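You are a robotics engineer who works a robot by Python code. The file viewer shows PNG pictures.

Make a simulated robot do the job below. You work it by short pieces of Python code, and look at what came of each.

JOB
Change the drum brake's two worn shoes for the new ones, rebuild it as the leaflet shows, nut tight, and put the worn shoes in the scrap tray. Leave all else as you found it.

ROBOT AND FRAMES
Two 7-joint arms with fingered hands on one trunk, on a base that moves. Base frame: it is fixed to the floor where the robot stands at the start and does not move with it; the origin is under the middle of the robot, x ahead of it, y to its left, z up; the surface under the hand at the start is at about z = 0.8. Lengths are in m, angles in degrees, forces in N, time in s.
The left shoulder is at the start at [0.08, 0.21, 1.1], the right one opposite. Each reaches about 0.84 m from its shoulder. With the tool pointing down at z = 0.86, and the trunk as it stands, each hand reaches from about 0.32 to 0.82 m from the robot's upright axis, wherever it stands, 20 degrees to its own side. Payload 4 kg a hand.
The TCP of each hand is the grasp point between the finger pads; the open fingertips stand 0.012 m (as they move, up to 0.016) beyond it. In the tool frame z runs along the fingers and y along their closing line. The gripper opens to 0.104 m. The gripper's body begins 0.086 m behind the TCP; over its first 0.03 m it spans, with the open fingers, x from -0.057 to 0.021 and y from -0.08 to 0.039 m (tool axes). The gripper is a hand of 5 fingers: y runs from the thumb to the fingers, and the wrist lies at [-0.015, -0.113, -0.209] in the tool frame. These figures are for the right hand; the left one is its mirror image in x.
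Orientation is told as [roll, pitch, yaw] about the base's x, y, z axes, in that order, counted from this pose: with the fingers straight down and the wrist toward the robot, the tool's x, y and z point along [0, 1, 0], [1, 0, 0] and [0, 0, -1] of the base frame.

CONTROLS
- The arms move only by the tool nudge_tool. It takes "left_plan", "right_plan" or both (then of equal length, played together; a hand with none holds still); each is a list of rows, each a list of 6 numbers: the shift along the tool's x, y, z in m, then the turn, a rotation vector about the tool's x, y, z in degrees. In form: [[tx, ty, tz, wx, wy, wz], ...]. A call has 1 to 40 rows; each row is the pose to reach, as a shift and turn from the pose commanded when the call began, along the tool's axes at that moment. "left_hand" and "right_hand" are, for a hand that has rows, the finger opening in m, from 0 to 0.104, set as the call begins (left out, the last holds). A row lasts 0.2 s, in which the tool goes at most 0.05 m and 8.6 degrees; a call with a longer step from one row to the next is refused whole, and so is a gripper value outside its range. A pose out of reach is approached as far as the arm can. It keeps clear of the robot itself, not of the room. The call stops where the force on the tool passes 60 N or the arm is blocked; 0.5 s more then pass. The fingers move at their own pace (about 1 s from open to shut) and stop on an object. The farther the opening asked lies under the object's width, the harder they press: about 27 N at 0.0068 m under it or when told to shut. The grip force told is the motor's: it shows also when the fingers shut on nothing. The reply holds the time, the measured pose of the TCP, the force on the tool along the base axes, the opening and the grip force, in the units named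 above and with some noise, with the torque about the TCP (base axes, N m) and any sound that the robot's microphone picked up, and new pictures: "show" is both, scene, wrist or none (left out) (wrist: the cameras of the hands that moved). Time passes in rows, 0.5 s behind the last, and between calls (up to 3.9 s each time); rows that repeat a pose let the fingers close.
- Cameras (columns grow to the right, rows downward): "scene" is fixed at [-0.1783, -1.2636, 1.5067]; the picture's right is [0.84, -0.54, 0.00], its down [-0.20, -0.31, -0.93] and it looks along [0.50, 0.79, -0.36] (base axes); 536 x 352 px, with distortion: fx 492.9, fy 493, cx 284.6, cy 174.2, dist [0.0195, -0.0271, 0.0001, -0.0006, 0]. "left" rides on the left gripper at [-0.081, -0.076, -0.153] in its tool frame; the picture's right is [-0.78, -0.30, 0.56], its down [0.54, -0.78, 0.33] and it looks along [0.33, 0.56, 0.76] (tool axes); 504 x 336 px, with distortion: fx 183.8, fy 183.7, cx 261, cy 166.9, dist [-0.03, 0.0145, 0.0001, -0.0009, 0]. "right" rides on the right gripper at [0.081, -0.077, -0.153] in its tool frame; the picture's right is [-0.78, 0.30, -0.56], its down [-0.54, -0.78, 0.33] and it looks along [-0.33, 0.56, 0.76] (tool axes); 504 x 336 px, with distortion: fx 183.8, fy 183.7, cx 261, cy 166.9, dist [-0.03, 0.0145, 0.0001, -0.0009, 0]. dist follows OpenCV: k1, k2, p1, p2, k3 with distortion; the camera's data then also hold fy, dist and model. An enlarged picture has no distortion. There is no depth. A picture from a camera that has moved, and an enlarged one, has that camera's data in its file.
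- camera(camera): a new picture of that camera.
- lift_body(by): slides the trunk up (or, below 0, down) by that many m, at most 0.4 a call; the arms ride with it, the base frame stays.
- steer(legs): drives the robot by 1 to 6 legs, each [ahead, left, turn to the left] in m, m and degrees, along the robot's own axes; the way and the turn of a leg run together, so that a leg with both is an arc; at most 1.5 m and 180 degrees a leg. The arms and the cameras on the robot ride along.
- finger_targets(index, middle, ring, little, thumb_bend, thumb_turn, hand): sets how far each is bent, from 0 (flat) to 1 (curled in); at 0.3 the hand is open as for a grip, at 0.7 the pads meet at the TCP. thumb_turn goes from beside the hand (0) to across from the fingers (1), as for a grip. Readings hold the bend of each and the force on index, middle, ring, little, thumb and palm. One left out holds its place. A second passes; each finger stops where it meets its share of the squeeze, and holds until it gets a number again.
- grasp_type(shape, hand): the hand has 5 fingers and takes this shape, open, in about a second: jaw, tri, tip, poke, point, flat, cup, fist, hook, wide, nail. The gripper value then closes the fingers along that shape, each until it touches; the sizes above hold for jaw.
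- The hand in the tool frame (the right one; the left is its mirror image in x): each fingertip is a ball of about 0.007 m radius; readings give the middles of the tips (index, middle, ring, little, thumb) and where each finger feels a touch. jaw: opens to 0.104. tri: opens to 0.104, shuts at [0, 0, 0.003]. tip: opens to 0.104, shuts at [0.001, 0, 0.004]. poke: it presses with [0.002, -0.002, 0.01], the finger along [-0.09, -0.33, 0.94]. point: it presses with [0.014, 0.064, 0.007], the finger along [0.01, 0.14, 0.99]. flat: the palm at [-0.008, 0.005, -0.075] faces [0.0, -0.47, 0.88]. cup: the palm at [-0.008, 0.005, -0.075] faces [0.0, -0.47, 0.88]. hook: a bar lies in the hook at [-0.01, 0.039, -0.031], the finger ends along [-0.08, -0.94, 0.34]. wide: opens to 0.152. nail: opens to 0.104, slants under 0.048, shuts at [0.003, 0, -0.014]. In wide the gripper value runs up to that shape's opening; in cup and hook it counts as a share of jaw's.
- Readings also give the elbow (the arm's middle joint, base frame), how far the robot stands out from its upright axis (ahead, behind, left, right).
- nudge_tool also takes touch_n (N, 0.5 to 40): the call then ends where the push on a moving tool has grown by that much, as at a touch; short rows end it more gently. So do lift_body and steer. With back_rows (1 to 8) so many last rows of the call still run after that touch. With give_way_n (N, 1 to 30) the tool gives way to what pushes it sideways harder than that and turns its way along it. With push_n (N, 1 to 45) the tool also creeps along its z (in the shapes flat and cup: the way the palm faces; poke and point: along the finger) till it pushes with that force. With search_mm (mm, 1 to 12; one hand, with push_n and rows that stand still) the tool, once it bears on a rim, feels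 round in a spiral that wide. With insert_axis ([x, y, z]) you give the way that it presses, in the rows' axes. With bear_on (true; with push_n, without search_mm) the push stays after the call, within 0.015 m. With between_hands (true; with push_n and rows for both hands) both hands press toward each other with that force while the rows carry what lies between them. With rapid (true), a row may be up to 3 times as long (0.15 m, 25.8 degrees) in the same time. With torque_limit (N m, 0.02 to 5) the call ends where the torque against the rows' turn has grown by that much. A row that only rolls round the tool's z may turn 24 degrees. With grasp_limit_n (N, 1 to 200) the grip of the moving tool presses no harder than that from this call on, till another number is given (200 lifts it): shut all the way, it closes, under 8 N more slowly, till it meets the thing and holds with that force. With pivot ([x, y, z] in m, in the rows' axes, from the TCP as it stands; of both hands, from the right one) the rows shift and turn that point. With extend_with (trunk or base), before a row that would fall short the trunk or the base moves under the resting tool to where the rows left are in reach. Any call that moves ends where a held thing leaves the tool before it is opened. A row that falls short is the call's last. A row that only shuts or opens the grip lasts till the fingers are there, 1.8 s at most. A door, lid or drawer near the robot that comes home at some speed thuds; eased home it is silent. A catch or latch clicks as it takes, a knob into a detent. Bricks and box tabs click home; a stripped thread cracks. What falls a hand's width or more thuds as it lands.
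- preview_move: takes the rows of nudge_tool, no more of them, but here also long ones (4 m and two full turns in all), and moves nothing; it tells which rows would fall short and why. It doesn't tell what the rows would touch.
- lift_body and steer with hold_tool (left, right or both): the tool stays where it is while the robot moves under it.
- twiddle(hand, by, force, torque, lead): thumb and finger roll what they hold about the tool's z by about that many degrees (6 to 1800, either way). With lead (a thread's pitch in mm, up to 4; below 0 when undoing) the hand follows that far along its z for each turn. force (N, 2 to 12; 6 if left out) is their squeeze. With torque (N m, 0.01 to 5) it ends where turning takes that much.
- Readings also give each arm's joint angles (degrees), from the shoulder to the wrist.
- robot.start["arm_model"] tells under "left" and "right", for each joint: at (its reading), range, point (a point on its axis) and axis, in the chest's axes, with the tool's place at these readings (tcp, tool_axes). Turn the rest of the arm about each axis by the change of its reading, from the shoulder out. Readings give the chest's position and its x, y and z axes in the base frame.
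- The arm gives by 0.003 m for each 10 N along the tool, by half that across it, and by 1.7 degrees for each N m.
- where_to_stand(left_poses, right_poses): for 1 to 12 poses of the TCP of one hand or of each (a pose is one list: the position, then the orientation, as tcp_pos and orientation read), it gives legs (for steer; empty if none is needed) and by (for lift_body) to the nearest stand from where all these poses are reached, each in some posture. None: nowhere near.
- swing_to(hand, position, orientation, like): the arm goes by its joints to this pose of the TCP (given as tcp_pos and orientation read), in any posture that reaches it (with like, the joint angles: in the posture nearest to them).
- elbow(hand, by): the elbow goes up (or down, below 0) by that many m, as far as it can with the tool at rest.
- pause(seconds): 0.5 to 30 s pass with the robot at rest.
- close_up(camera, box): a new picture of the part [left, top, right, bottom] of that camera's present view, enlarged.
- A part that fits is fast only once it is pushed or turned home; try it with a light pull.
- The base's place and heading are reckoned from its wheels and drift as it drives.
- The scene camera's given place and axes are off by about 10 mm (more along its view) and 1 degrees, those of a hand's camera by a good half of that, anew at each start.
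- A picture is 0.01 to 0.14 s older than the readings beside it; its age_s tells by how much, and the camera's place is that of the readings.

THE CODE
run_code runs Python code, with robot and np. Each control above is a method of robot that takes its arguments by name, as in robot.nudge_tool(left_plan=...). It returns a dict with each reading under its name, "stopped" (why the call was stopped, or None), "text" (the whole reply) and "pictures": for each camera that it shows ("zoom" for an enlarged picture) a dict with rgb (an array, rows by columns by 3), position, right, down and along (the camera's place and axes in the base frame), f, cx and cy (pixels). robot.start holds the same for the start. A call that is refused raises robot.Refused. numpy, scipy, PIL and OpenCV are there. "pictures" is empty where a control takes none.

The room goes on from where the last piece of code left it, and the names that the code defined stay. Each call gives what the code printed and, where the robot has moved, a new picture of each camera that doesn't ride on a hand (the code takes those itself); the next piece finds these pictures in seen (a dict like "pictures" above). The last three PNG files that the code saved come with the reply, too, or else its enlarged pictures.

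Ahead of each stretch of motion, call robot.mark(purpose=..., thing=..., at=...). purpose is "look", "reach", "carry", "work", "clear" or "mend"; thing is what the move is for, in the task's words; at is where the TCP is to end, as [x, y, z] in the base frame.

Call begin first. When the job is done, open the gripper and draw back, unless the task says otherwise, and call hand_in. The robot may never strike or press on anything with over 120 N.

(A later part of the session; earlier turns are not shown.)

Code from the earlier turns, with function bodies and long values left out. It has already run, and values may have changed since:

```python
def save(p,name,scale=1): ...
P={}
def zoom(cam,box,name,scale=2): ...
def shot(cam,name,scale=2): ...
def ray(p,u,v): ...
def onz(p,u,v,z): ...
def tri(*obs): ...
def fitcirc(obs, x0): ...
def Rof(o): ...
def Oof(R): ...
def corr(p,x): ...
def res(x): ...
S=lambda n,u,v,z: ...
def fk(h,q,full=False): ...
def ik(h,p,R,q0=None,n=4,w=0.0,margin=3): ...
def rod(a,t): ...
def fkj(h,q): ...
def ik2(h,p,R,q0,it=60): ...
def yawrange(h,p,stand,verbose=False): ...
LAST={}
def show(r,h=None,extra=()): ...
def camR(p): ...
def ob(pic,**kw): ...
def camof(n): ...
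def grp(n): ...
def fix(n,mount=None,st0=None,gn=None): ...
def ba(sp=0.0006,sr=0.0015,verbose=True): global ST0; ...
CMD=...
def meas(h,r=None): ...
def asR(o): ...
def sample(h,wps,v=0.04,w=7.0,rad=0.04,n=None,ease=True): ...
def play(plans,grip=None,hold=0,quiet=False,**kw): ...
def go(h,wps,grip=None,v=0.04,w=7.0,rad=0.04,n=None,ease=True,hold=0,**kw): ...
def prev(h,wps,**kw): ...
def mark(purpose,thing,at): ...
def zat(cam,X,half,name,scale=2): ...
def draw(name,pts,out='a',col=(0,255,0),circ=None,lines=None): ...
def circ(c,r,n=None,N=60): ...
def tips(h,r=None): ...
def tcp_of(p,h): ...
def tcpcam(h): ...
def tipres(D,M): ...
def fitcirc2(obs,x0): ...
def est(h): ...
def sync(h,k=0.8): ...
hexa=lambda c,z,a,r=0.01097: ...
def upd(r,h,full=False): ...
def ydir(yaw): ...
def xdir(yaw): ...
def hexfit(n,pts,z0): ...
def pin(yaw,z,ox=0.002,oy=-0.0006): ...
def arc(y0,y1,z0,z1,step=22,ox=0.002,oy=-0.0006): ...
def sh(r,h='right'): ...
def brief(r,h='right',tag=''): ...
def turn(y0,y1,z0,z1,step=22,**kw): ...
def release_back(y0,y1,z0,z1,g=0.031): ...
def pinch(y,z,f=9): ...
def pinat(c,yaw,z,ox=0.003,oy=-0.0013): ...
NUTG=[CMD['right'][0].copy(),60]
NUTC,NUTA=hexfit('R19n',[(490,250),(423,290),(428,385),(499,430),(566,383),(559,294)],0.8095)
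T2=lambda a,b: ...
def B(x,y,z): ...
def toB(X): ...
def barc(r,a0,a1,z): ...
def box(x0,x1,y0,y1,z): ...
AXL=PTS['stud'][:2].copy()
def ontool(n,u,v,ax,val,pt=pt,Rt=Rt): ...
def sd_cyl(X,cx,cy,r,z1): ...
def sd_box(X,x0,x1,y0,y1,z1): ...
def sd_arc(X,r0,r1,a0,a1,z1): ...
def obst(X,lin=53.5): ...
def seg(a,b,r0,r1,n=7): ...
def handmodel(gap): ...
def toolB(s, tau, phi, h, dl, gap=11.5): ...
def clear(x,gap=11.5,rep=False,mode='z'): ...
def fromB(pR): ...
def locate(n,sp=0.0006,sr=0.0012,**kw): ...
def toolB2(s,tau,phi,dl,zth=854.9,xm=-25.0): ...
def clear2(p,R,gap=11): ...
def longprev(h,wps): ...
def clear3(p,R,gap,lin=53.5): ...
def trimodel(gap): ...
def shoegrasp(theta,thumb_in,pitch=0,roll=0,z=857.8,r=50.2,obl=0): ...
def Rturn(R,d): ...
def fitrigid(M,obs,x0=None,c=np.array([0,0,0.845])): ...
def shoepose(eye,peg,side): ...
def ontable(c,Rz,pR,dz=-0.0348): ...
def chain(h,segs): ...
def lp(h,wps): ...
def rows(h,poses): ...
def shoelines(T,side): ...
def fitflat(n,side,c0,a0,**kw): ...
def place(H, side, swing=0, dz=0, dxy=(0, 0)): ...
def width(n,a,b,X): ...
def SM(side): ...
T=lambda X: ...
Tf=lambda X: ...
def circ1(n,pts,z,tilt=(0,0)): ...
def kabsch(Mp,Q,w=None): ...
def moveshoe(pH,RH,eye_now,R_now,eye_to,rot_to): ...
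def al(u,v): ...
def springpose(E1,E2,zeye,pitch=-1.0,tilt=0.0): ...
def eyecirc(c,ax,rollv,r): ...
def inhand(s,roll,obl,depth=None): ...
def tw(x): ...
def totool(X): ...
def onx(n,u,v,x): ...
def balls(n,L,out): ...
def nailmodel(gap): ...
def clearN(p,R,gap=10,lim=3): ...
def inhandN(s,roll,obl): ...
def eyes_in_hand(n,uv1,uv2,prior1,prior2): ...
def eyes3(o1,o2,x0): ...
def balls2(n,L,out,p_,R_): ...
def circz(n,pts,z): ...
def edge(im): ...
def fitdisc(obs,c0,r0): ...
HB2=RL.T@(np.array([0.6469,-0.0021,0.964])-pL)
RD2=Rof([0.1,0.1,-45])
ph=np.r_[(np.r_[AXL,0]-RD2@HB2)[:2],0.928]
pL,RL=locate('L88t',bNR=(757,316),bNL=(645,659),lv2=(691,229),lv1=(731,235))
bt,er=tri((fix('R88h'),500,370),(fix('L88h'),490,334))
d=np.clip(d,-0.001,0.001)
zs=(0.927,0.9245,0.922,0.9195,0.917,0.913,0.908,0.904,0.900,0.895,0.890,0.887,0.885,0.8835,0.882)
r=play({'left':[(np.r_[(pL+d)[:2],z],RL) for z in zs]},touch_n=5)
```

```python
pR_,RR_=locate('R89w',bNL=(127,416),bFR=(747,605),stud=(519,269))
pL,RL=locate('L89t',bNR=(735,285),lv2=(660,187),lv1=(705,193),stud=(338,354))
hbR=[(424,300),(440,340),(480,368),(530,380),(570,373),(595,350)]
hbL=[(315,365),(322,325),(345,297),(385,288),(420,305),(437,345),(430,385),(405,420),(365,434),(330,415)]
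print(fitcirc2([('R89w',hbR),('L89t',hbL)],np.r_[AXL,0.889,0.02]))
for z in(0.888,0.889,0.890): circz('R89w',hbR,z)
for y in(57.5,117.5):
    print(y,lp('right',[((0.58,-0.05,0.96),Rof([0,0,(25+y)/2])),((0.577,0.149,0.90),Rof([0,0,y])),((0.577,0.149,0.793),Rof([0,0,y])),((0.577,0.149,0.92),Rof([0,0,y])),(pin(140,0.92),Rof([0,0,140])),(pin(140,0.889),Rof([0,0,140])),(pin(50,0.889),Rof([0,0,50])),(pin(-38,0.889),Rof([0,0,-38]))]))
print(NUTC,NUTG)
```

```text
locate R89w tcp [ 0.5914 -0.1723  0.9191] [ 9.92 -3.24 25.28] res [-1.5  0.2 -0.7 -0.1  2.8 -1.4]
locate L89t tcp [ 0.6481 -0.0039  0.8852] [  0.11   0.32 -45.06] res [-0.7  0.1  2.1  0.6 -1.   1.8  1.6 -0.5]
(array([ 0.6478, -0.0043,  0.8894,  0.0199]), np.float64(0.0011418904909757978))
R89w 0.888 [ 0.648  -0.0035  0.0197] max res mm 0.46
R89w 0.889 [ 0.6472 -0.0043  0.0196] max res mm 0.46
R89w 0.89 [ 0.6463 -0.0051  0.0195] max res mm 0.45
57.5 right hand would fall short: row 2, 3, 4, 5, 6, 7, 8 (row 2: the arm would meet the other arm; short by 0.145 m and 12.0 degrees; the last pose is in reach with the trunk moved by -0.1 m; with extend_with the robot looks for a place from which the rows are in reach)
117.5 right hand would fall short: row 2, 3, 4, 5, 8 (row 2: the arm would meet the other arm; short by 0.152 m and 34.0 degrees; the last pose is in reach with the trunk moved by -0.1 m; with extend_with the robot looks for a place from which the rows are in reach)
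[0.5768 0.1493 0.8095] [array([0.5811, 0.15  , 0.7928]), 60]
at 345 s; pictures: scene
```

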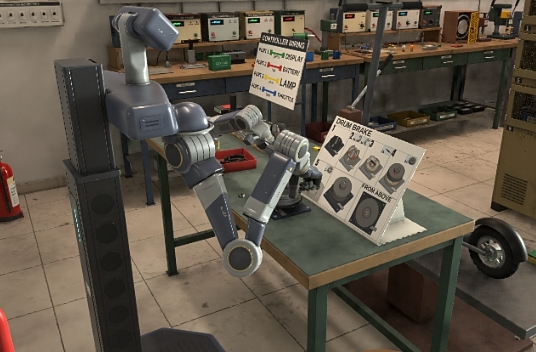

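```python
CMD['left']=[pL.copy(),RL.copy()]
WL=(np.array([0.62,0.37,0.95]),Rof([0,0,-55]))
wps=[(pL+[0,0,0.045],RL),(pL+[-0.005,0.08,0.07],RL),WL]
print(lp('left',wps))
mark('clear','drum',WL[0])
ps=[(pL,RL)]*2+sample('left',wps,v=0.04,rad=0.02)
r=play({'left':ps},{'left':0.062}); sh(r,'left')
zat('right',B(0,0,0.88),80,'R90w')
shot('left','L90w')
for y in(57.5,117.5):
    print(y,lp('right',[((0.58,-0.05,0.96),Rof([0,0,(25+y)/2])),((0.577,0.149,0.90),Rof([0,0,y])),((0.577,0.149,0.793),Rof([0,0,y])),((0.577,0.149,0.92),Rof([0,0,y])),(pin(140,0.92),Rof([0,0,140])),(pin(140,0.889),Rof([0,0,140])),(pin(50,0.889),Rof([0,0,50])),(pin(-38,0.889),Rof([0,0,-38]))]))
```

```text
every row is in reach
t 349.1 stopped: None
  left pos [0.6197, 0.3712, 0.9491] ori [-0.1, -0.4, -55.0] F [0.5, 0.1, 0.1] M [0.01, 0.0, -0.01] gap 0.0638 grip 0.1 ff [0.0, 0.0, 0.1, 0.0, 0.1, 0.1]
  + left joints allow a turn about the tool's z of [100.0, -120.0]
    meas-cmd mm [-0.3  1.2 -0.9] deg [-0.39 -0.15 -0.  ] q [70.9, 61.7, -50.2, 105.5, 89.2, -100.6, -29.1] chest z 1.1038
    tips [-0.0094, 0.038, 0.0045] [-0.0006, -0.0402, 0.0035] touch None meanF None
57.5 every row is in reach
117.5 every row is in reach
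at 349 s; pictures: scene, R90w.png, L90w.png
```

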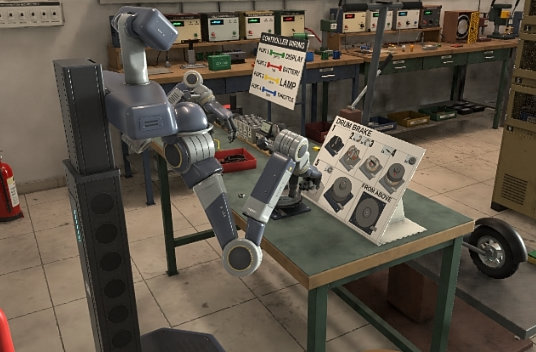

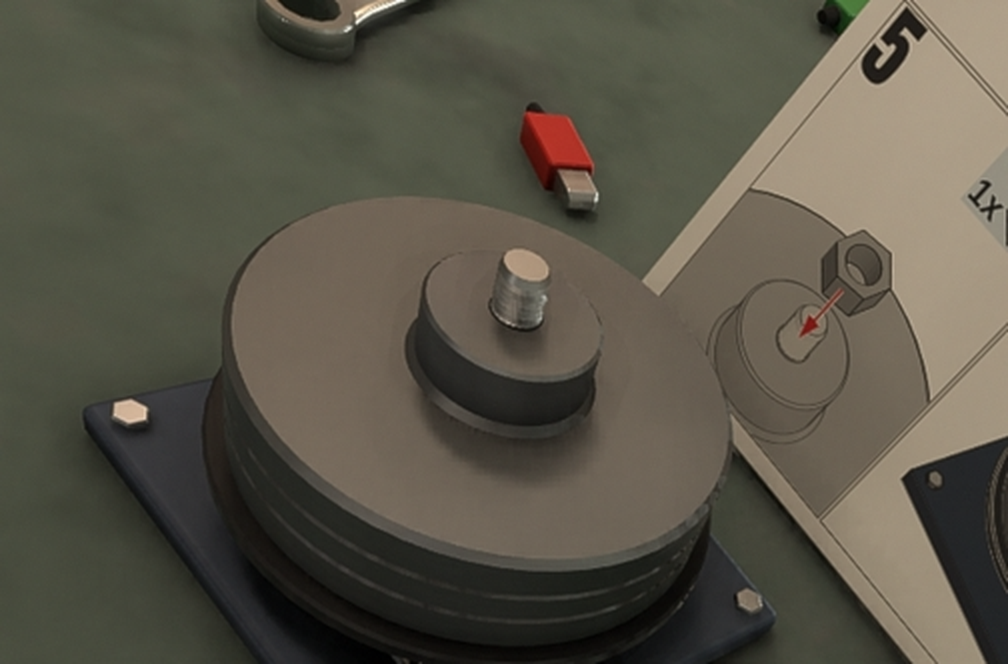

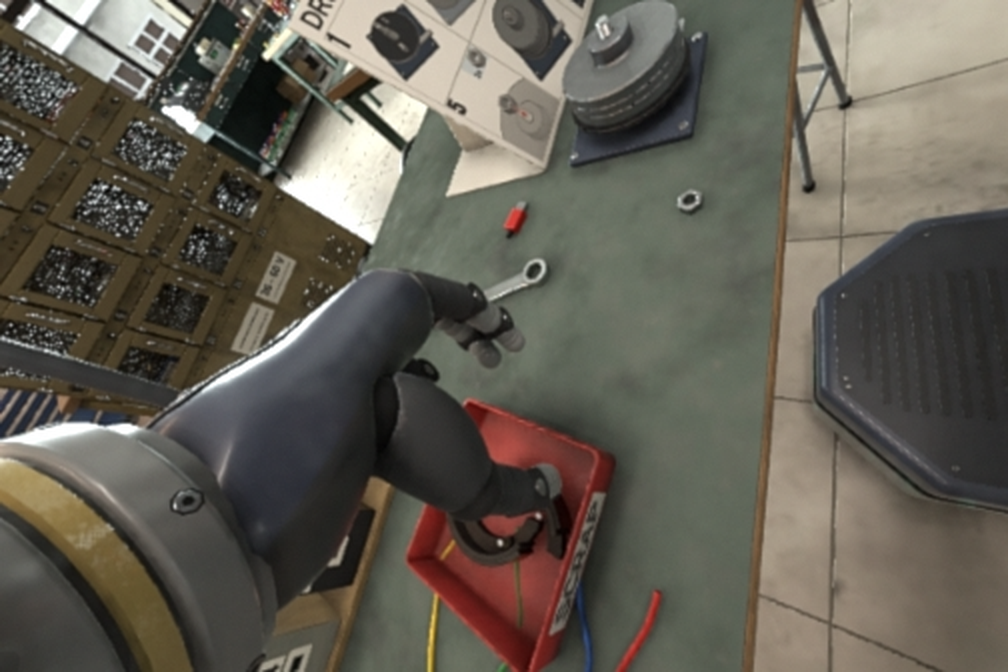

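```python
pR_,RR_=locate('R90w',bNL=(130,411),bFR=(749,599),stud=(526,265))
CMD['right']=[pR_.copy(),RR_.copy()]
RN=Rof([0,0,57.5]); pN=pinat(NUTC,57.5,0.793,0.0027,-0.0005)
wps=[((0.582,-0.04,0.94),Rof([4,-1,38])),(pN+[0,-0.01,0.10],RN),(pN+[0,0,0.04],RN),(pN+[0,0,0.015],RN)]
mark('reach','nut',pN)
r=go('right',wps,grip=0.031,v=0.035,rad=0.03); sh(r)
zoom('right',[232,150,300,230],'R91t')
```

```text
locate R90w tcp [ 0.5912 -0.1715  0.92  ] [ 9.88 -3.11 25.28] res [-0.1  0.4  0.1  0.2 -0.3 -0.9]
t 352.5 stopped: None
  right pos [0.5802, 0.1488, 0.808] ori [0.1, 0.2, 57.5] F [0.4, 0.1, 0.4] M [-0.01, 0.0, 0.03] gap 0.03 grip 0.2 ff [0.0, 0.0, 0.0, 0.0, 0.1, 0.0]
  + right joints allow a turn about the tool's z of [60.0, -190.0]
    meas-cmd mm [0.8 0.5 0. ] deg [-0.11  0.19 -0.  ] q [23.4, 46.0, -79.6, 111.3, 38.6, -76.7, 17.2] chest z 1.1045
    tips [0.0015, 0.0231, -0.0128] [0.0019, -0.0226, -0.0154] touch None meanF None
at 353 s; pictures: scene, R91t.png
```

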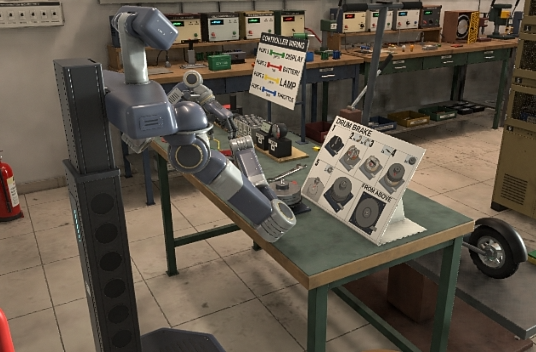

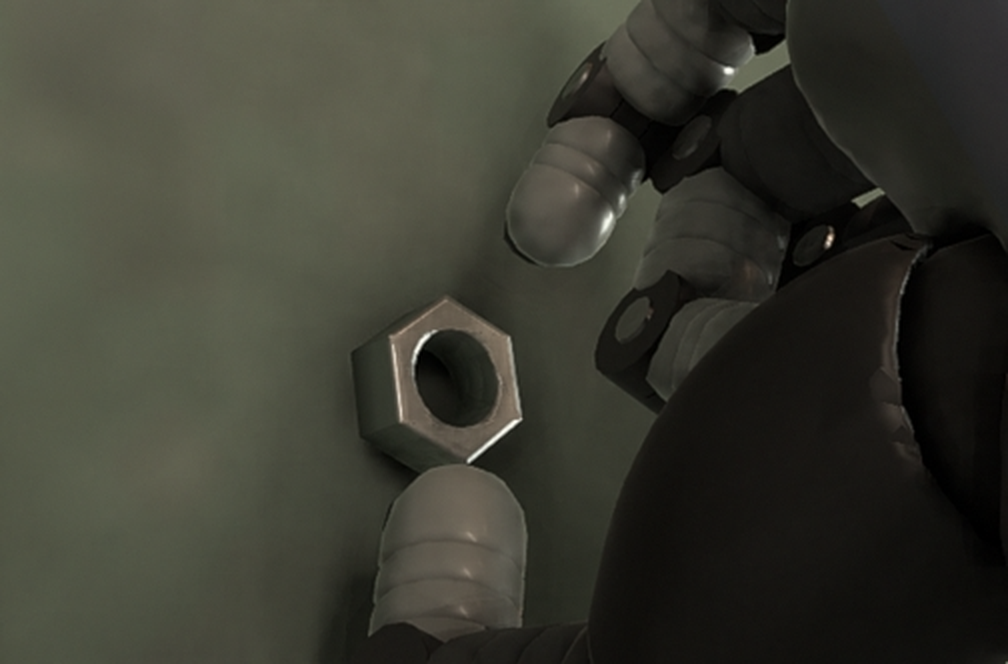

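```python
print(LAST['right_elbow'])
p91,R91=tcp_of(P['R91t'],'right'); print(p91,Oof(R91))
cN,aN=hexfit('R91t',[(446,295),(511,337),(523,419),(468,463),(399,421),(389,334)],0.8095)
zoom('scene',[220,170,340,260],'S91')
```

```text
[0.4754, -0.2246, 0.8928]
[0.5795 0.1482 0.8087] [ 0.0122  0.1876 57.2786]
R91t centre [0.5788 0.1501 0.8095] r 0.01093 corner angle 27.1
at 353 s; pictures: S91.png
```

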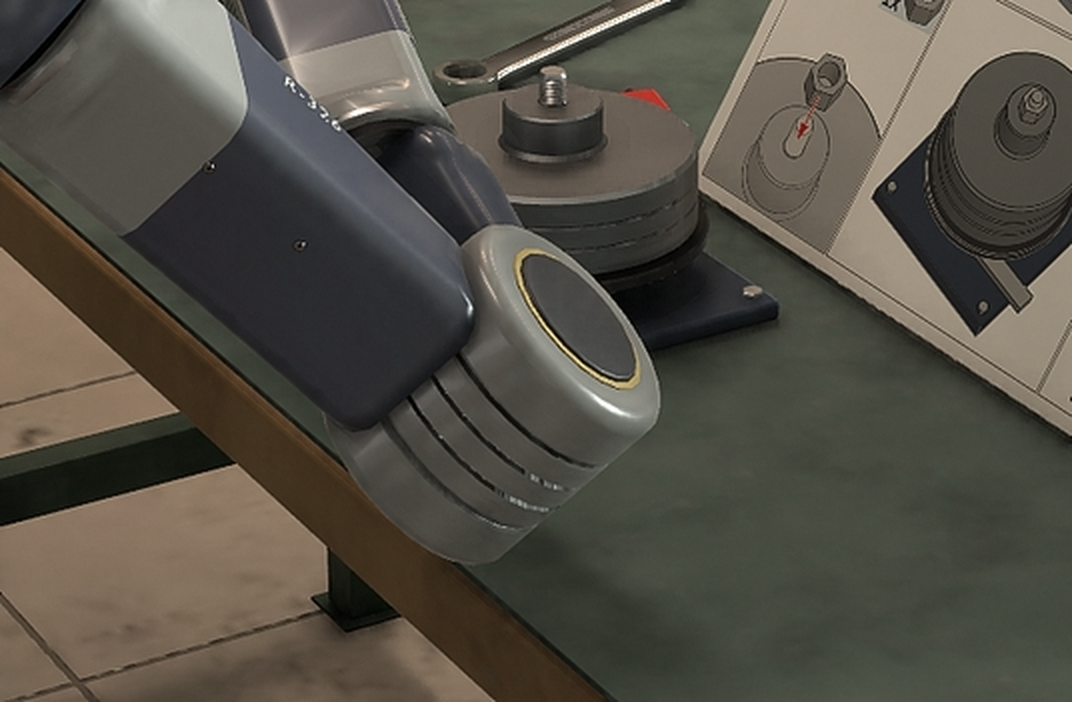

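```python
CMD['right']=[p91.copy(),R91.copy()]
RN=Rof([0,0,57.1]); pN=pinat(cN,57.1,0.7945,0.0027,-0.0005)
r=play({'right':[(p91+(pN-p91)*np.array(k),RN) for k in((0.7,0.7,0.3),(1,1,0.7),(1,1,0.92),(1,1,1))]+[(pN-[0,0,z],RN) for z in(0.0008,0.0016,0.0024,0.0032)]},touch_n=2.5); sh(r); print(r['right_elbow'])
r=play({'right':[tuple(CMD['right'])]},{'right':0.0},hold=1,grasp_limit_n=9); sh(r)
zoom('right',[232,150,300,230],'R92t')
```

```text
t 354.5 stopped: stopped in row 7 (right hand): the force on the tool changed by as much as was asked; the commanded pose now lies on the row's line, as far along as the tool got
  right pos [0.5816, 0.1501, 0.7941] ori [-0.5, -0.2, 57.3] F [0.6, -0.8, 1.3] M [0.0, 0.0, -0.02] gap 0.0301 grip 0.1 ff [1.1, 0.0, 0.0, 0.0, 0.0, 0.1]
  + right_touch [[0.0065, 0.0194, -0.0065], None, None, None, None]
  + right joints allow a turn about the tool's z of [70.0, -190.0]
  + stopped in row 7 (right hand) the force on the tool changed by as much as was asked; the commanded pose now lies on the row's line, as far along as the tool got
    meas-cmd mm [0. 0. 0.] deg [-0.1  -0.53  0.2 ] q [24.5, 44.0, -81.6, 110.1, 36.2, -74.2, 16.1] chest z 1.1045
    tips [0.0022, 0.0227, -0.0149] [0.0019, -0.0226, -0.0154] touch [[0.0065, 0.0194, -0.0065], None, None, None, None] meanF None
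[0.4676, -0.2222, 0.8881]
t 356.2 stopped: None
  right pos [0.5813, 0.1501, 0.7941] ori [-0.4, -0.2, 57.4] F [0.4, -0.1, 1.4] M [0.01, -0.01, 0.02] gap 0.0137 grip 9.0 ff [8.5, 0.1, 0.0, 0.0, 8.6, 0.1]
  + left_mean force [0.1, -0.1, -0.13]
  + right_mean force [0.13, 0.18, 0.88]
  + right_touch [[0.0013, 0.0087, -0.0105], None, None, None, [0.0019, -0.0105, -0.0123]]
  + right joints allow a turn about the tool's z of [70.0, -190.0]
    meas-cmd mm [-0.3  0.   0. ] deg [-0.05 -0.44  0.3 ] q [24.7, 43.9, -81.7, 110.3, 36.2, -74.2, 16.0] chest z 1.1045
    tips [0.0031, 0.0142, -0.0135] [0.0032, -0.0157, -0.0149] touch [[0.0013, 0.0087, -0.0105], None, None, None, [0.0019, -0.0105, -0.0123]] meanF [0.13, 0.18, 0.88]
at 356 s; pictures: scene, R92t.png
```

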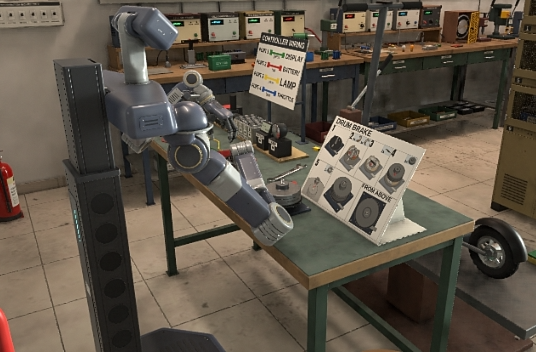

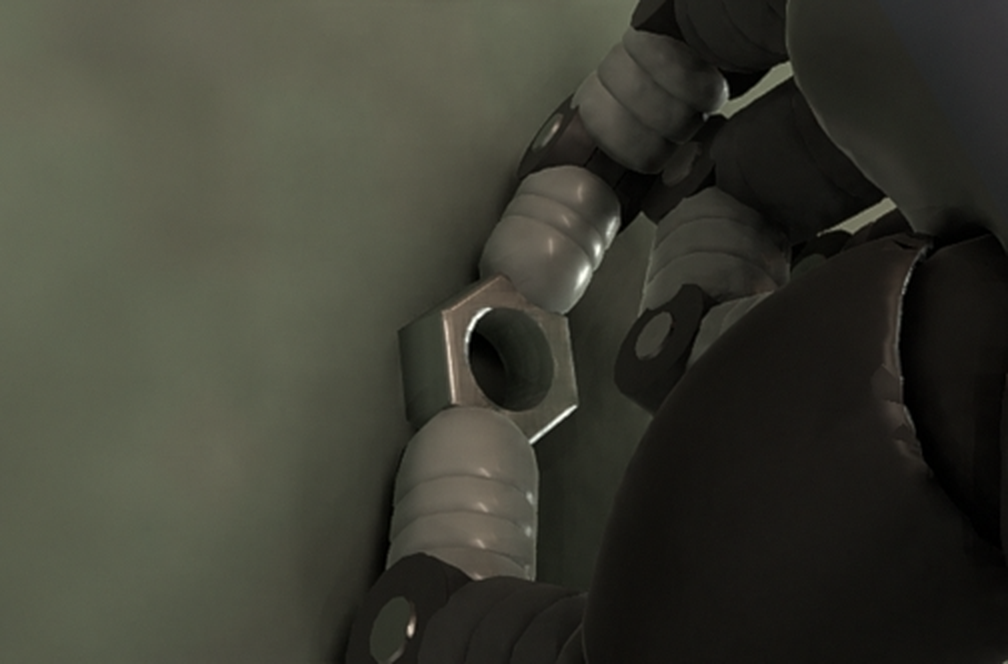

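```python
p92,R92=tcp_of(P['R92t'],'right'); print(p92,Oof(R92))
NT=R92.T@(onz(fix('R92t'),511,359,0.8095)-p92); print('nut top in tool',NT*1000)
CMD['right']=[p92.copy(),R92.copy()]
RT=Rof([-0.3,0,0]); RT=Rturn(Rof([0,0,0]),141)
ph=np.r_[(np.r_[AXL,0]-RT@NT)[:2],0.905]
wps=[(p92+[0,0,0.03],None),((0.585,0.125,0.915),Rof([0,0,75])),(ph+[0,0,0.022],Rof([0,0,132])),(ph,RT)]
r=prev('right',wps,v=0.03,rad=0.02)
mark('carry','nut',np.r_[ph[:2],0.89])
r=go('right',wps,v=0.03,rad=0.02); sh(r); print(r['right_elbow'])
zoom('right',[232,150,300,230],'R93t')
zoom('scene',[263,165,303,195],'S93')
zat('left',B(0,0,0.905),16,'L93')
```

```text
[0.5802 0.1496 0.7932] [-0.3829 -0.2496 57.3094]
nut top in tool [  3.6027  -1.3382 -16.3502]
16 rows: every row is in reach
right fingertips at the last pose, as now bent (base frame): [[0.639, 0.008, 0.918], [0.66, 0.005, 0.959], [0.673, 0.016, 0.967], [0.679, 0.025, 0.972], [0.662, -0.011, 0.92]]
t 359.9 stopped: None
  right pos [0.6519, 0.0027, 0.9056] ori [0.2, -0.3, 140.8] F [0.5, 0.4, 0.0] M [0.0, -0.01, -0.02] gap 0.0136 grip 9.2 ff [8.7, 0.0, 0.1, 0.0, 8.8, 0.0]
  + right_touch [[0.0008, 0.0086, -0.0101], None, None, None, [0.0009, -0.0097, -0.0111]]
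  + right joints allow a turn about the tool's z of [250.0, -90.0]
    meas-cmd mm [2.2 1.8 0.6] deg [ 0.03  0.36 -0.2 ] q [26.0, 78.9, -71.9, 71.3, 111.7, -106.0, -89.2] chest z 1.1044
    tips [0.0031, 0.0142, -0.0135] [0.0018, -0.0157, -0.0148] touch [[0.0008, 0.0086, -0.0101], None, None, None, [0.0009, -0.0097, -0.0111]] meanF None
[0.5449, -0.2672, 1.0392]
at 360 s; pictures: scene, R93t.png, S93.png, L93.png
```

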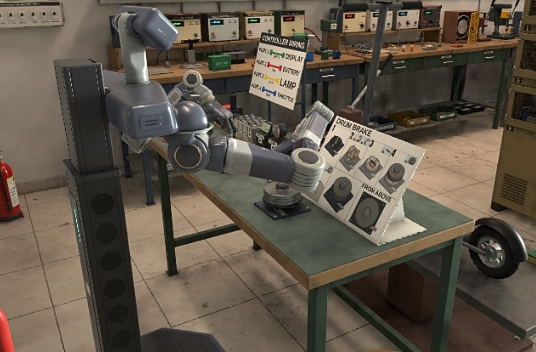

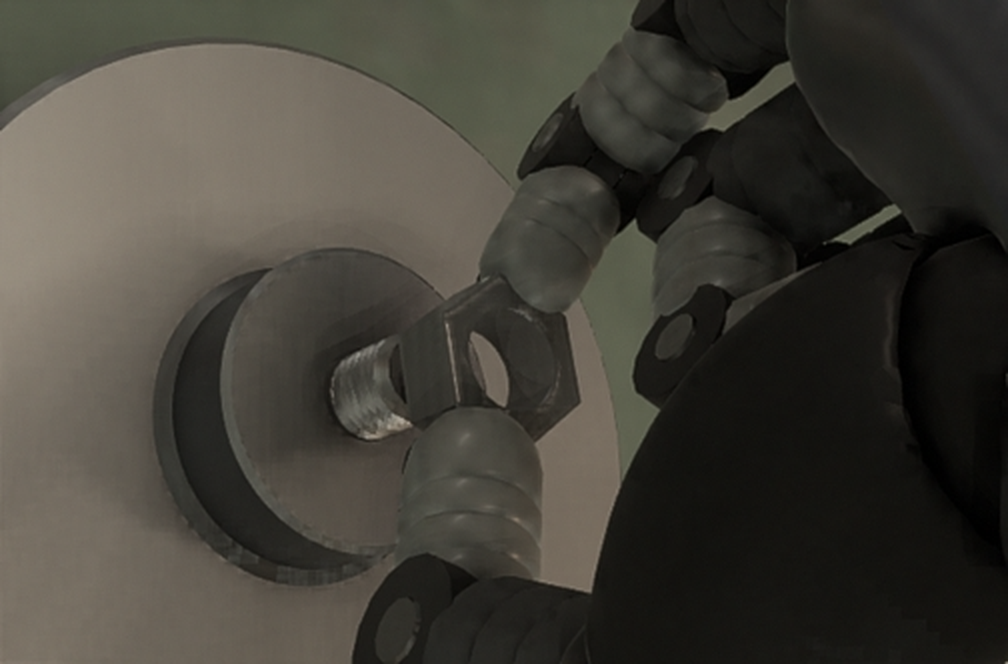

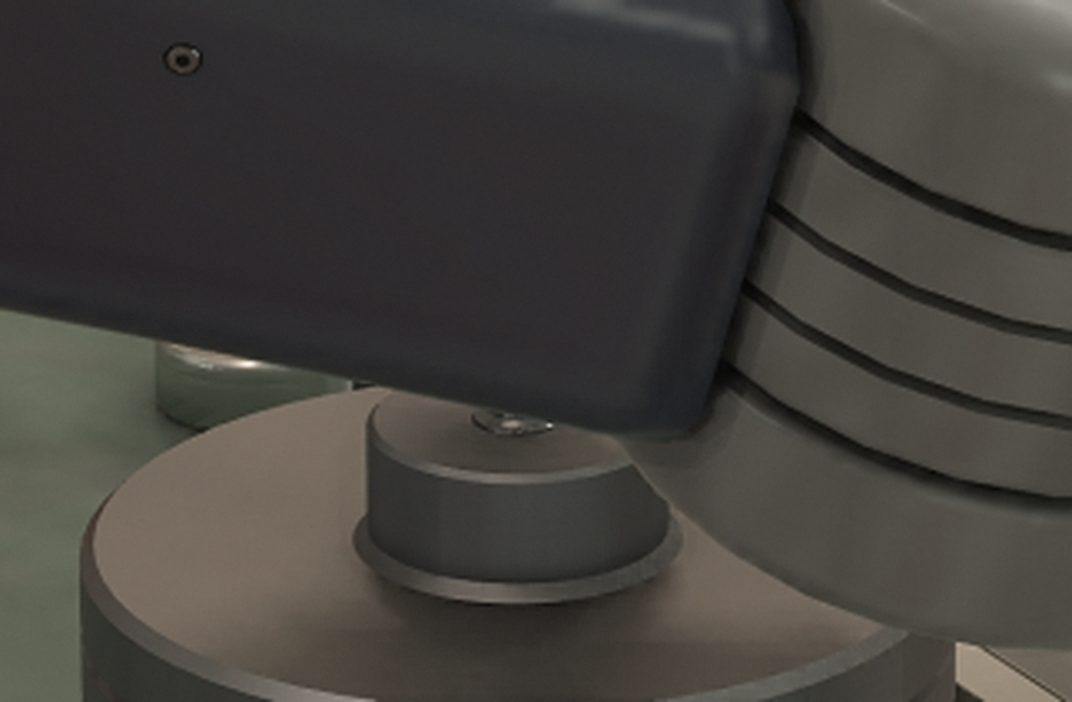

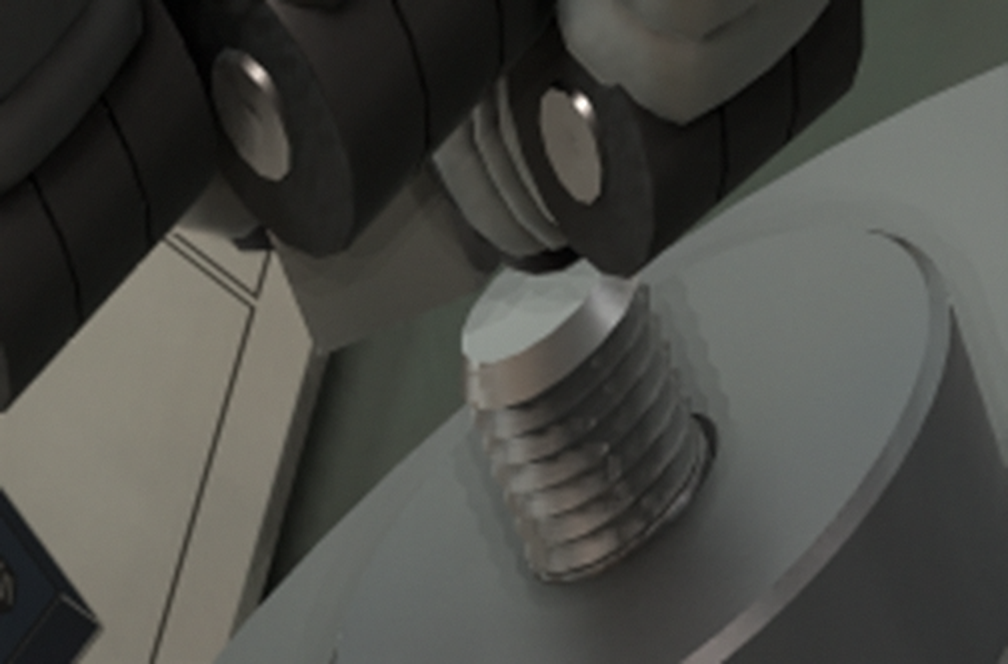

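```python
p93,R93=tcp_of(P['R93t'],'right'); print(p93,Oof(R93))
hb=[(235,370),(240,325),(262,285),(300,257),(345,250),(400,264),(435,292),(245,440),(275,495),(320,535),(375,548)]
for z in(0.888,0.889,0.890): xh=circz('R93t',hb,z)
xh=circz('R93t',hb,0.889)
def ontoolz(n,u,v,zt):
    p,R=tcp_of(P[n],'right'); o,d=ray(fix(n),u,v); a=R[:,2]; t=((p+a*zt-o)@a)/(d@a); return R.T@(o+d*t-p)
NT2=ontoolz('R93t',514,360,NT[2]); print(NT2*1000, p93+R93@NT2)
draw('R93t',[],'a',lines=[circ(np.r_[xh[:2],0.889],0.0198),circ(np.r_[xh[:2],0.889],0.0063),circ(np.r_[xh[:2],0.9022],0.005),circ(p93+R93@NT2,0.0063),circ(p93+R93@(NT2+[0,0,0.01]),0.0063)])
```

```text
[0.651  0.0007 0.9041] [  0.2012  -0.2951 140.7452]
R93t 0.888 [ 0.6468 -0.0026  0.0201] max res mm 0.49
R93t 0.889 [ 0.6469 -0.0033  0.02  ] max res mm 0.49
R93t 0.89 [ 0.647  -0.0039  0.0199] max res mm 0.48
R93t 0.889 [ 0.6469 -0.0033  0.02  ] max res mm 0.49
[  3.1747  -1.2296 -16.352 ] [ 0.6501 -0.0025  0.9205]
at 360 s; pictures: a.png
```

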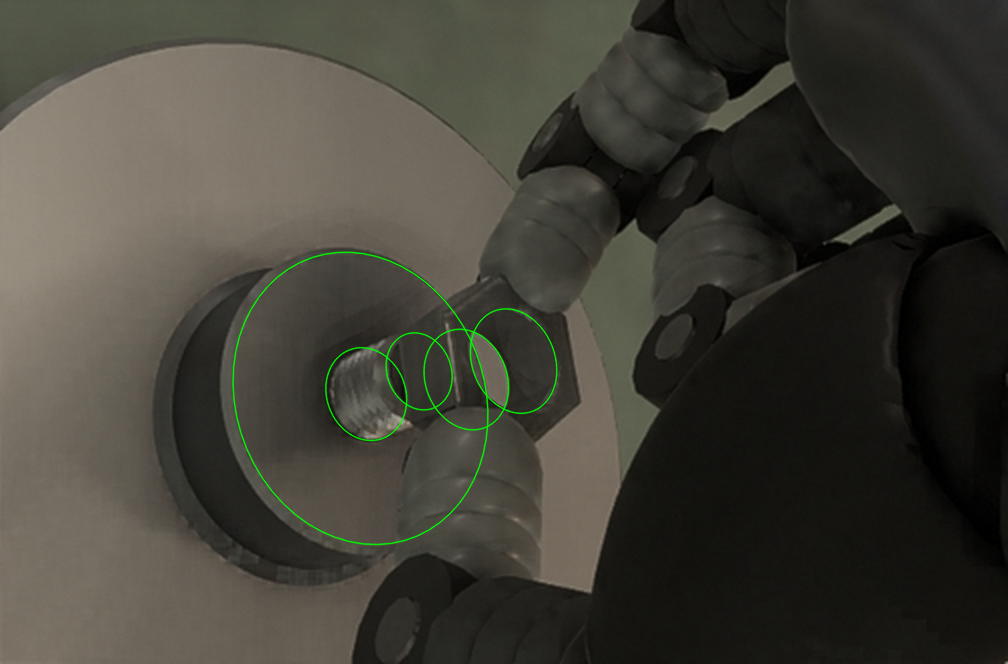

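```python
CMD['right']=[p93.copy(),R93.copy()]
stud93=np.array([0.6472,-0.0029,0])
RT=Rof([-0.2,-0.1,140.8])
NB=NT2+[0,0,0.01]
ph=np.r_[(stud93-RT@NB)[:2],0.8975]; print(ph-p93)
mark('work','nut onto the spindle',np.r_[ph[:2],0.889])
r=play({'right':[(p93+(ph-p93)*np.array(k),RT) for k in((0.7,0.7,0.3),(1,1,0.75),(1,1,1))]}); sh(r)
zoom('right',[232,150,300,230],'R94t')
zat('left',B(0,0,0.905),16,'L94')
```

```text
[-0.0028 -0.0004 -0.0066]
t 360.9 stopped: None
  right pos [0.6496, 0.0016, 0.8992] ori [-0.4, 0.0, 140.8] F [0.5, 0.7, 0.1] M [0.0, 0.03, -0.01] gap 0.0136 grip 8.7 ff [8.8, 0.1, 0.0, 0.0, 8.8, 0.1]
  + right_touch [[0.0009, 0.0089, -0.0107], None, None, None, [0.0013, -0.0101, -0.011]]
  + right joints allow a turn about the tool's z of [240.0, -90.0]
    meas-cmd mm [1.3 1.2 1.7] deg [ 0.09 -0.2  -0.  ] q [27.5, 79.7, -75.3, 72.9, 113.2, -103.1, -90.2] chest z 1.1071
    tips [0.0031, 0.0142, -0.0135] [0.0018, -0.0157, -0.0148] touch [[0.0009, 0.0089, -0.0107], None, None, None, [0.0013, -0.0101, -0.011]] meanF None
at 361 s; pictures: scene, R94t.png, L94.png
```

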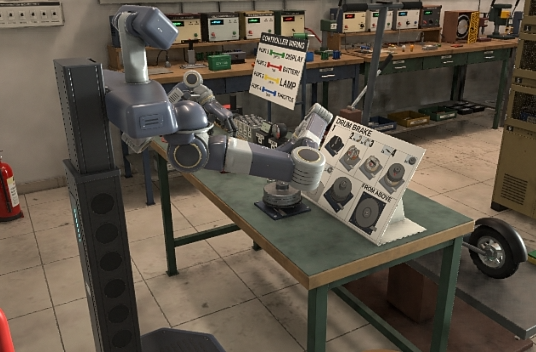

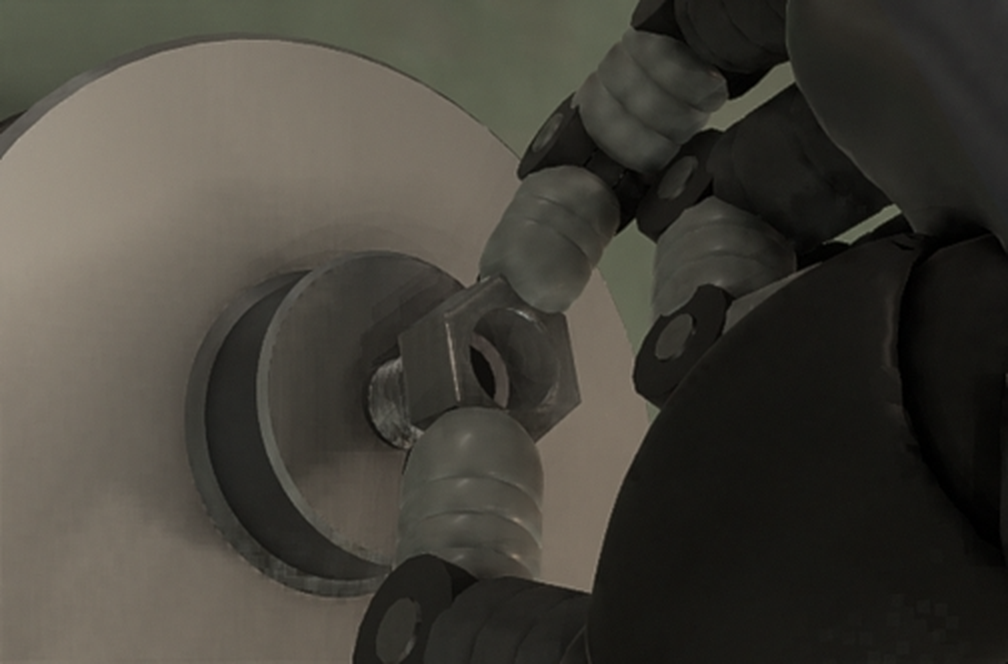

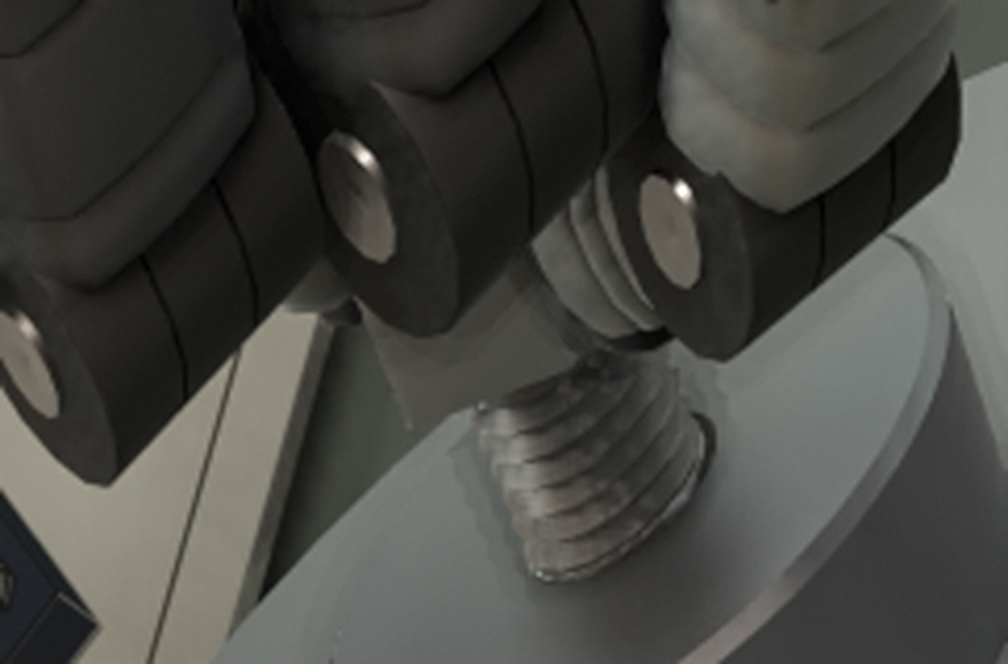

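```python
p0,R0_=CMD['right']
r=play({'right':[(p0-[0,0,z],R0_) for z in(0.0012,0.0026,0.004,0.0052,0.0062,0.007,0.0078,0.0086,0.0094,0.0102)]},touch_n=2.5); sh(r)
zoom('right',[232,150,300,230],'R95t')
zat('left',B(0,0,0.905),16,'L95')
p95,R95=tcp_of(P['R95t'],'right'); print(p95,Oof(R95))
```

```text
t 363.4 stopped: stopped in row 10 (right hand): the force on the tool changed by as much as was asked; the commanded pose now lies on the row's line, as far along as the tool got
  right pos [0.6491, 0.002, 0.892] ori [-0.4, -0.1, 140.8] F [1.0, -1.4, -0.6] M [0.04, 0.04, -0.02] gap 0.0136 grip 8.8 ff [9.8, 0.0, 0.1, 0.1, 11.4, 0.0]
  + right_touch [[0.0, 0.0079, -0.0104], None, None, None, [0.0002, -0.0109, -0.0128]]
  + right joints allow a turn about the tool's z of [240.0, -90.0]
  + stopped in row 10 (right hand) the force on the tool changed by as much as was asked; the commanded pose now lies on the row's line, as far along as the tool got
    meas-cmd mm [0. 0. 0.] deg [ 0.15 -0.13 -0.  ] q [27.5, 78.8, -75.6, 72.9, 112.4, -102.7, -90.7] chest z 1.1071
    tips [0.0034, 0.0134, -0.015] [0.0018, -0.0157, -0.0148] touch [[0.0, 0.0079, -0.0104], None, None, None, [0.0002, -0.0109, -0.0128]] meanF None
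[ 0.6491 -0.001   0.8904] [ -0.3182   0.077  140.7532]
at 363 s; pictures: scene, R95t.png, L95.png
```

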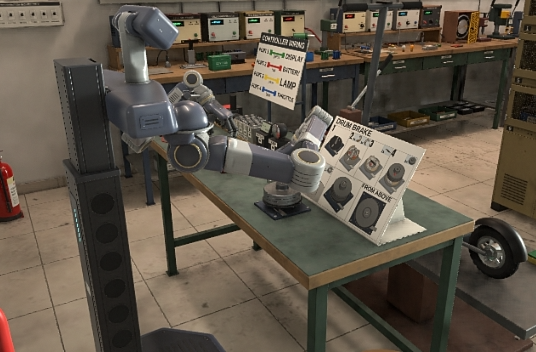

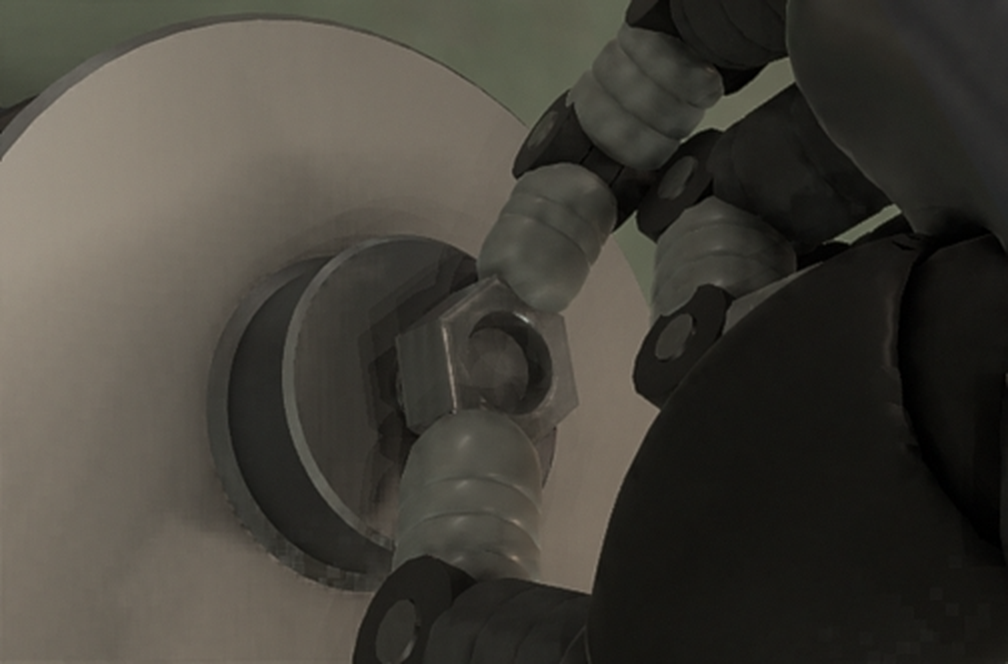

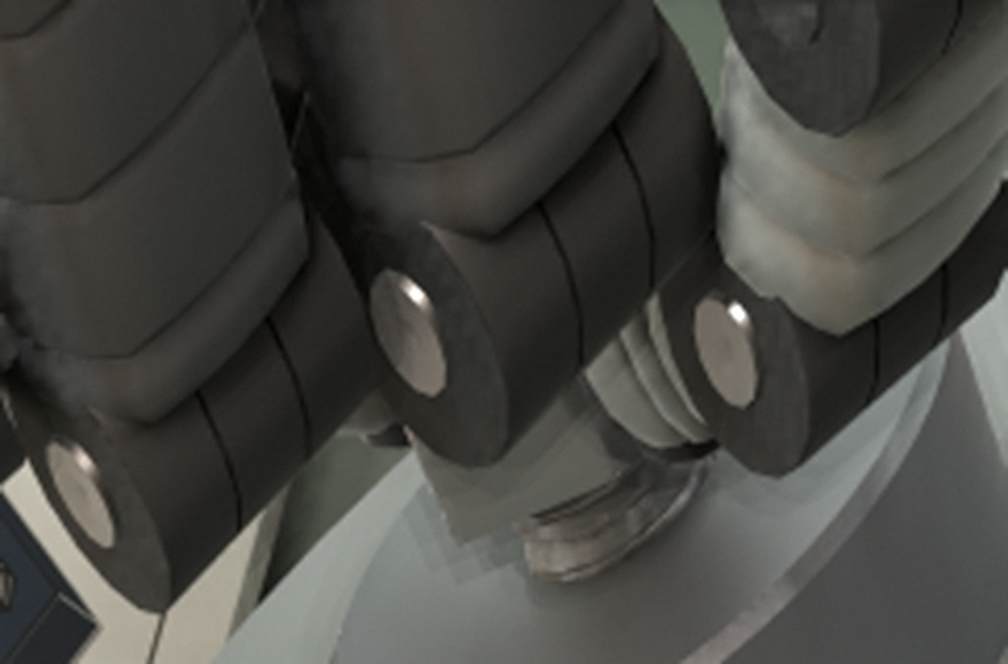

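```python
y0=140.8; ox,oy=0.0032,-0.0012
CMD['right']=[pin(y0,0.8904,ox,oy)-np.array([0.0002,-0.0002,0]),Rof([-0.3,0.0,y0])]
mark('work','nut (screw on)',pin(y0-180,0.8895,ox,oy))
r=play({'right':[(pin(y0,0.8900,ox,oy),Rof([0,0,y0]))]+arc(y0,y0-180,0.8900,0.8892,20,ox,oy)},quiet=True,push_n=3); brief(r,tag='turn'); sh(r)
zoom('right',[232,150,300,230],'R96t')
zoom('scene',[263,165,303,195],'S96')
p96,R96=tcp_of(P['R96t'],'right'); print(p96,Oof(R96))
```

```text
turn t 366.1 None pos [0.6469, -0.0048, 0.889] yaw -39.1 F [1.9, 1.2, 1.9] Mz 0.01 gap 0.0143 ff 10.8 10.2 tips [0.0029, 0.0145, -0.0149] [0.0018, -0.0157, -0.0148]
    tips [0.0029, 0.0145, -0.0149] [0.0018, -0.0157, -0.0148] touch [[0.0001, 0.0086, -0.0084], None, None, None, [0.0011, -0.0103, -0.0118]] meanF None
[ 0.648  -0.0052  0.8904] [  0.4494  -0.213  -38.9664]
at 366 s; pictures: scene, R96t.png, S96.png
```

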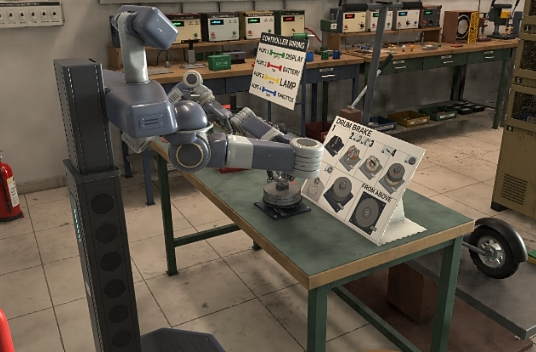

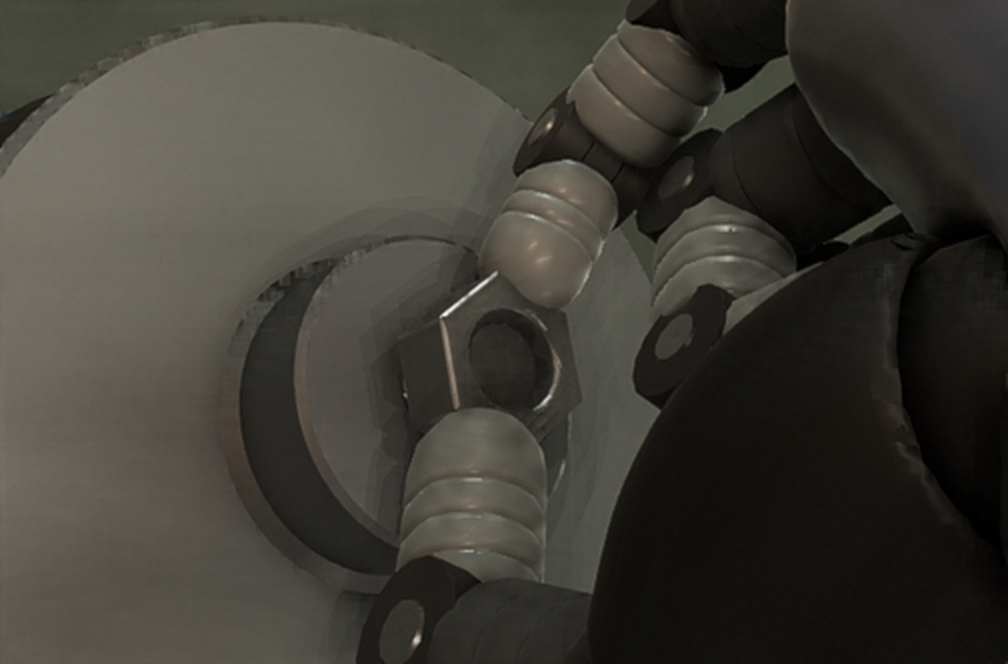

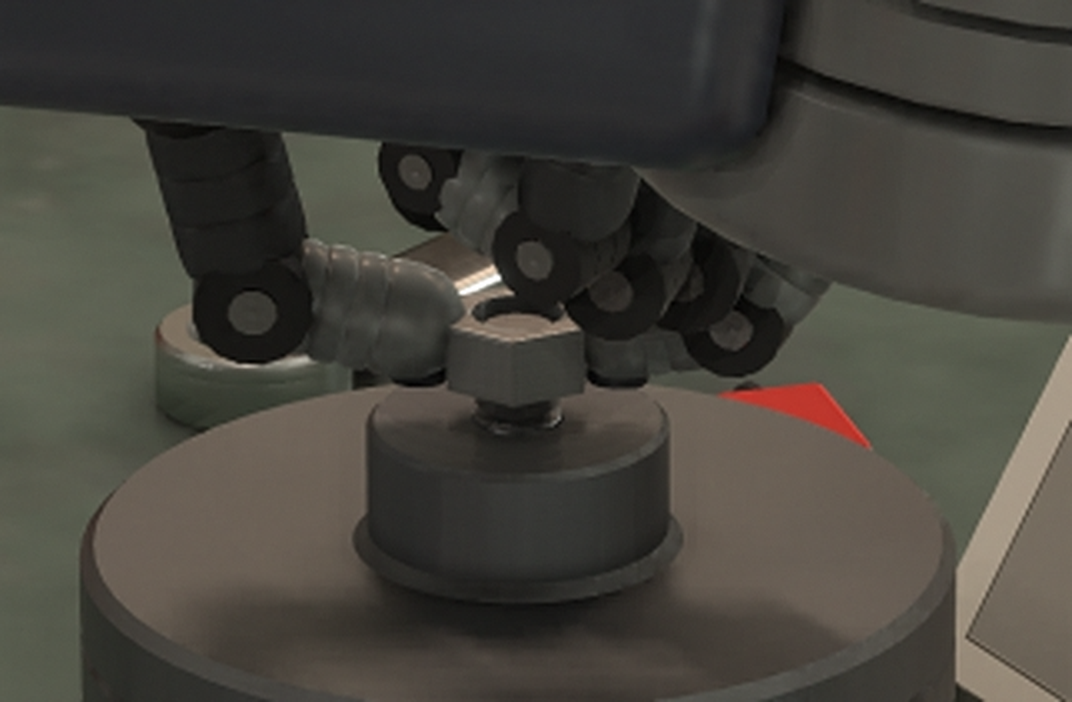

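```python
CMD['right']=[pin(-39.1,0.8883,ox,oy),Rof([0.2,-0.1,-39.1])]
OX,OY=0.0027,-0.0008
zN=0.8947   # nut's underside
def stroke(zN,yA=140.8,yB=-39.2,f=9,last=None):
    z0=max(zN-0.0068,0.8840); z1=max(z0-0.0009,0.8838)
    zc=CMD['right'][0][2]
    release_back(last if last is not None else yB,yA,zc,z0)
    pinch(yA,z0,f)
    r=turn(yA,yB,z0,z1)
    return r
for i in range(2):
    r=stroke(zN); zN-=0.000875
    zoom('scene',[263,165,303,195],'S97_%d'%i)
zoom('right',[232,150,300,230],'R97t')
```

```text
back t 368.8 None pos [0.6491, 0.0012, 0.8889] yaw 141.2 F [-0.8, 0.0, -0.5] Mz 0.03 gap 0.0318 ff 0.0 0.0 tips [0.0023, 0.022, -0.014] [-0.0004, -0.0245, -0.0145]
shut t 370.9 None pos [0.6492, 0.0014, 0.8892] yaw 141.0 F [0.1, 0.6, 0.5] Mz 0.02 gap 0.013 ff 9.9 9.5 tips [0.0024, 0.0146, -0.0134] [0.0031, -0.0152, -0.015]
turn t 373.4 None pos [0.6473, -0.0042, 0.8876] yaw -39.1 F [-1.1, 0.7, 0.7] Mz 0.03 gap 0.013 ff 12.2 12.0 tips [0.0026, 0.013, -0.0134] [0.0021, -0.0145, -0.0149]
back t 377.2 None pos [0.649, 0.0002, 0.8875] yaw 141.0 F [-0.7, -0.1, 0.0] Mz 0.01 gap 0.0303 ff 0.0 0.0 tips [0.0013, 0.0226, -0.0148] [0.0015, -0.0239, -0.0152]
shut t 378.9 None pos [0.6496, 0.0003, 0.8861] yaw 140.9 F [0.9, -0.5, -0.7] Mz 0.0 gap 0.0127 ff 9.5 9.6 tips [0.0023, 0.0121, -0.0123] [0.0028, -0.0154, -0.0147]
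turn t 381.5 None pos [0.6471, -0.0054, 0.8864] yaw -39.3 F [-0.6, -0.8, -1.4] Mz 0.02 gap 0.0125 ff 9.8 11.5 tips [0.0023, 0.0121, -0.0123] [0.0032, -0.0152, -0.0143]
at 381 s; pictures: scene, S97_0.png, S97_1.png, R97t.png
```

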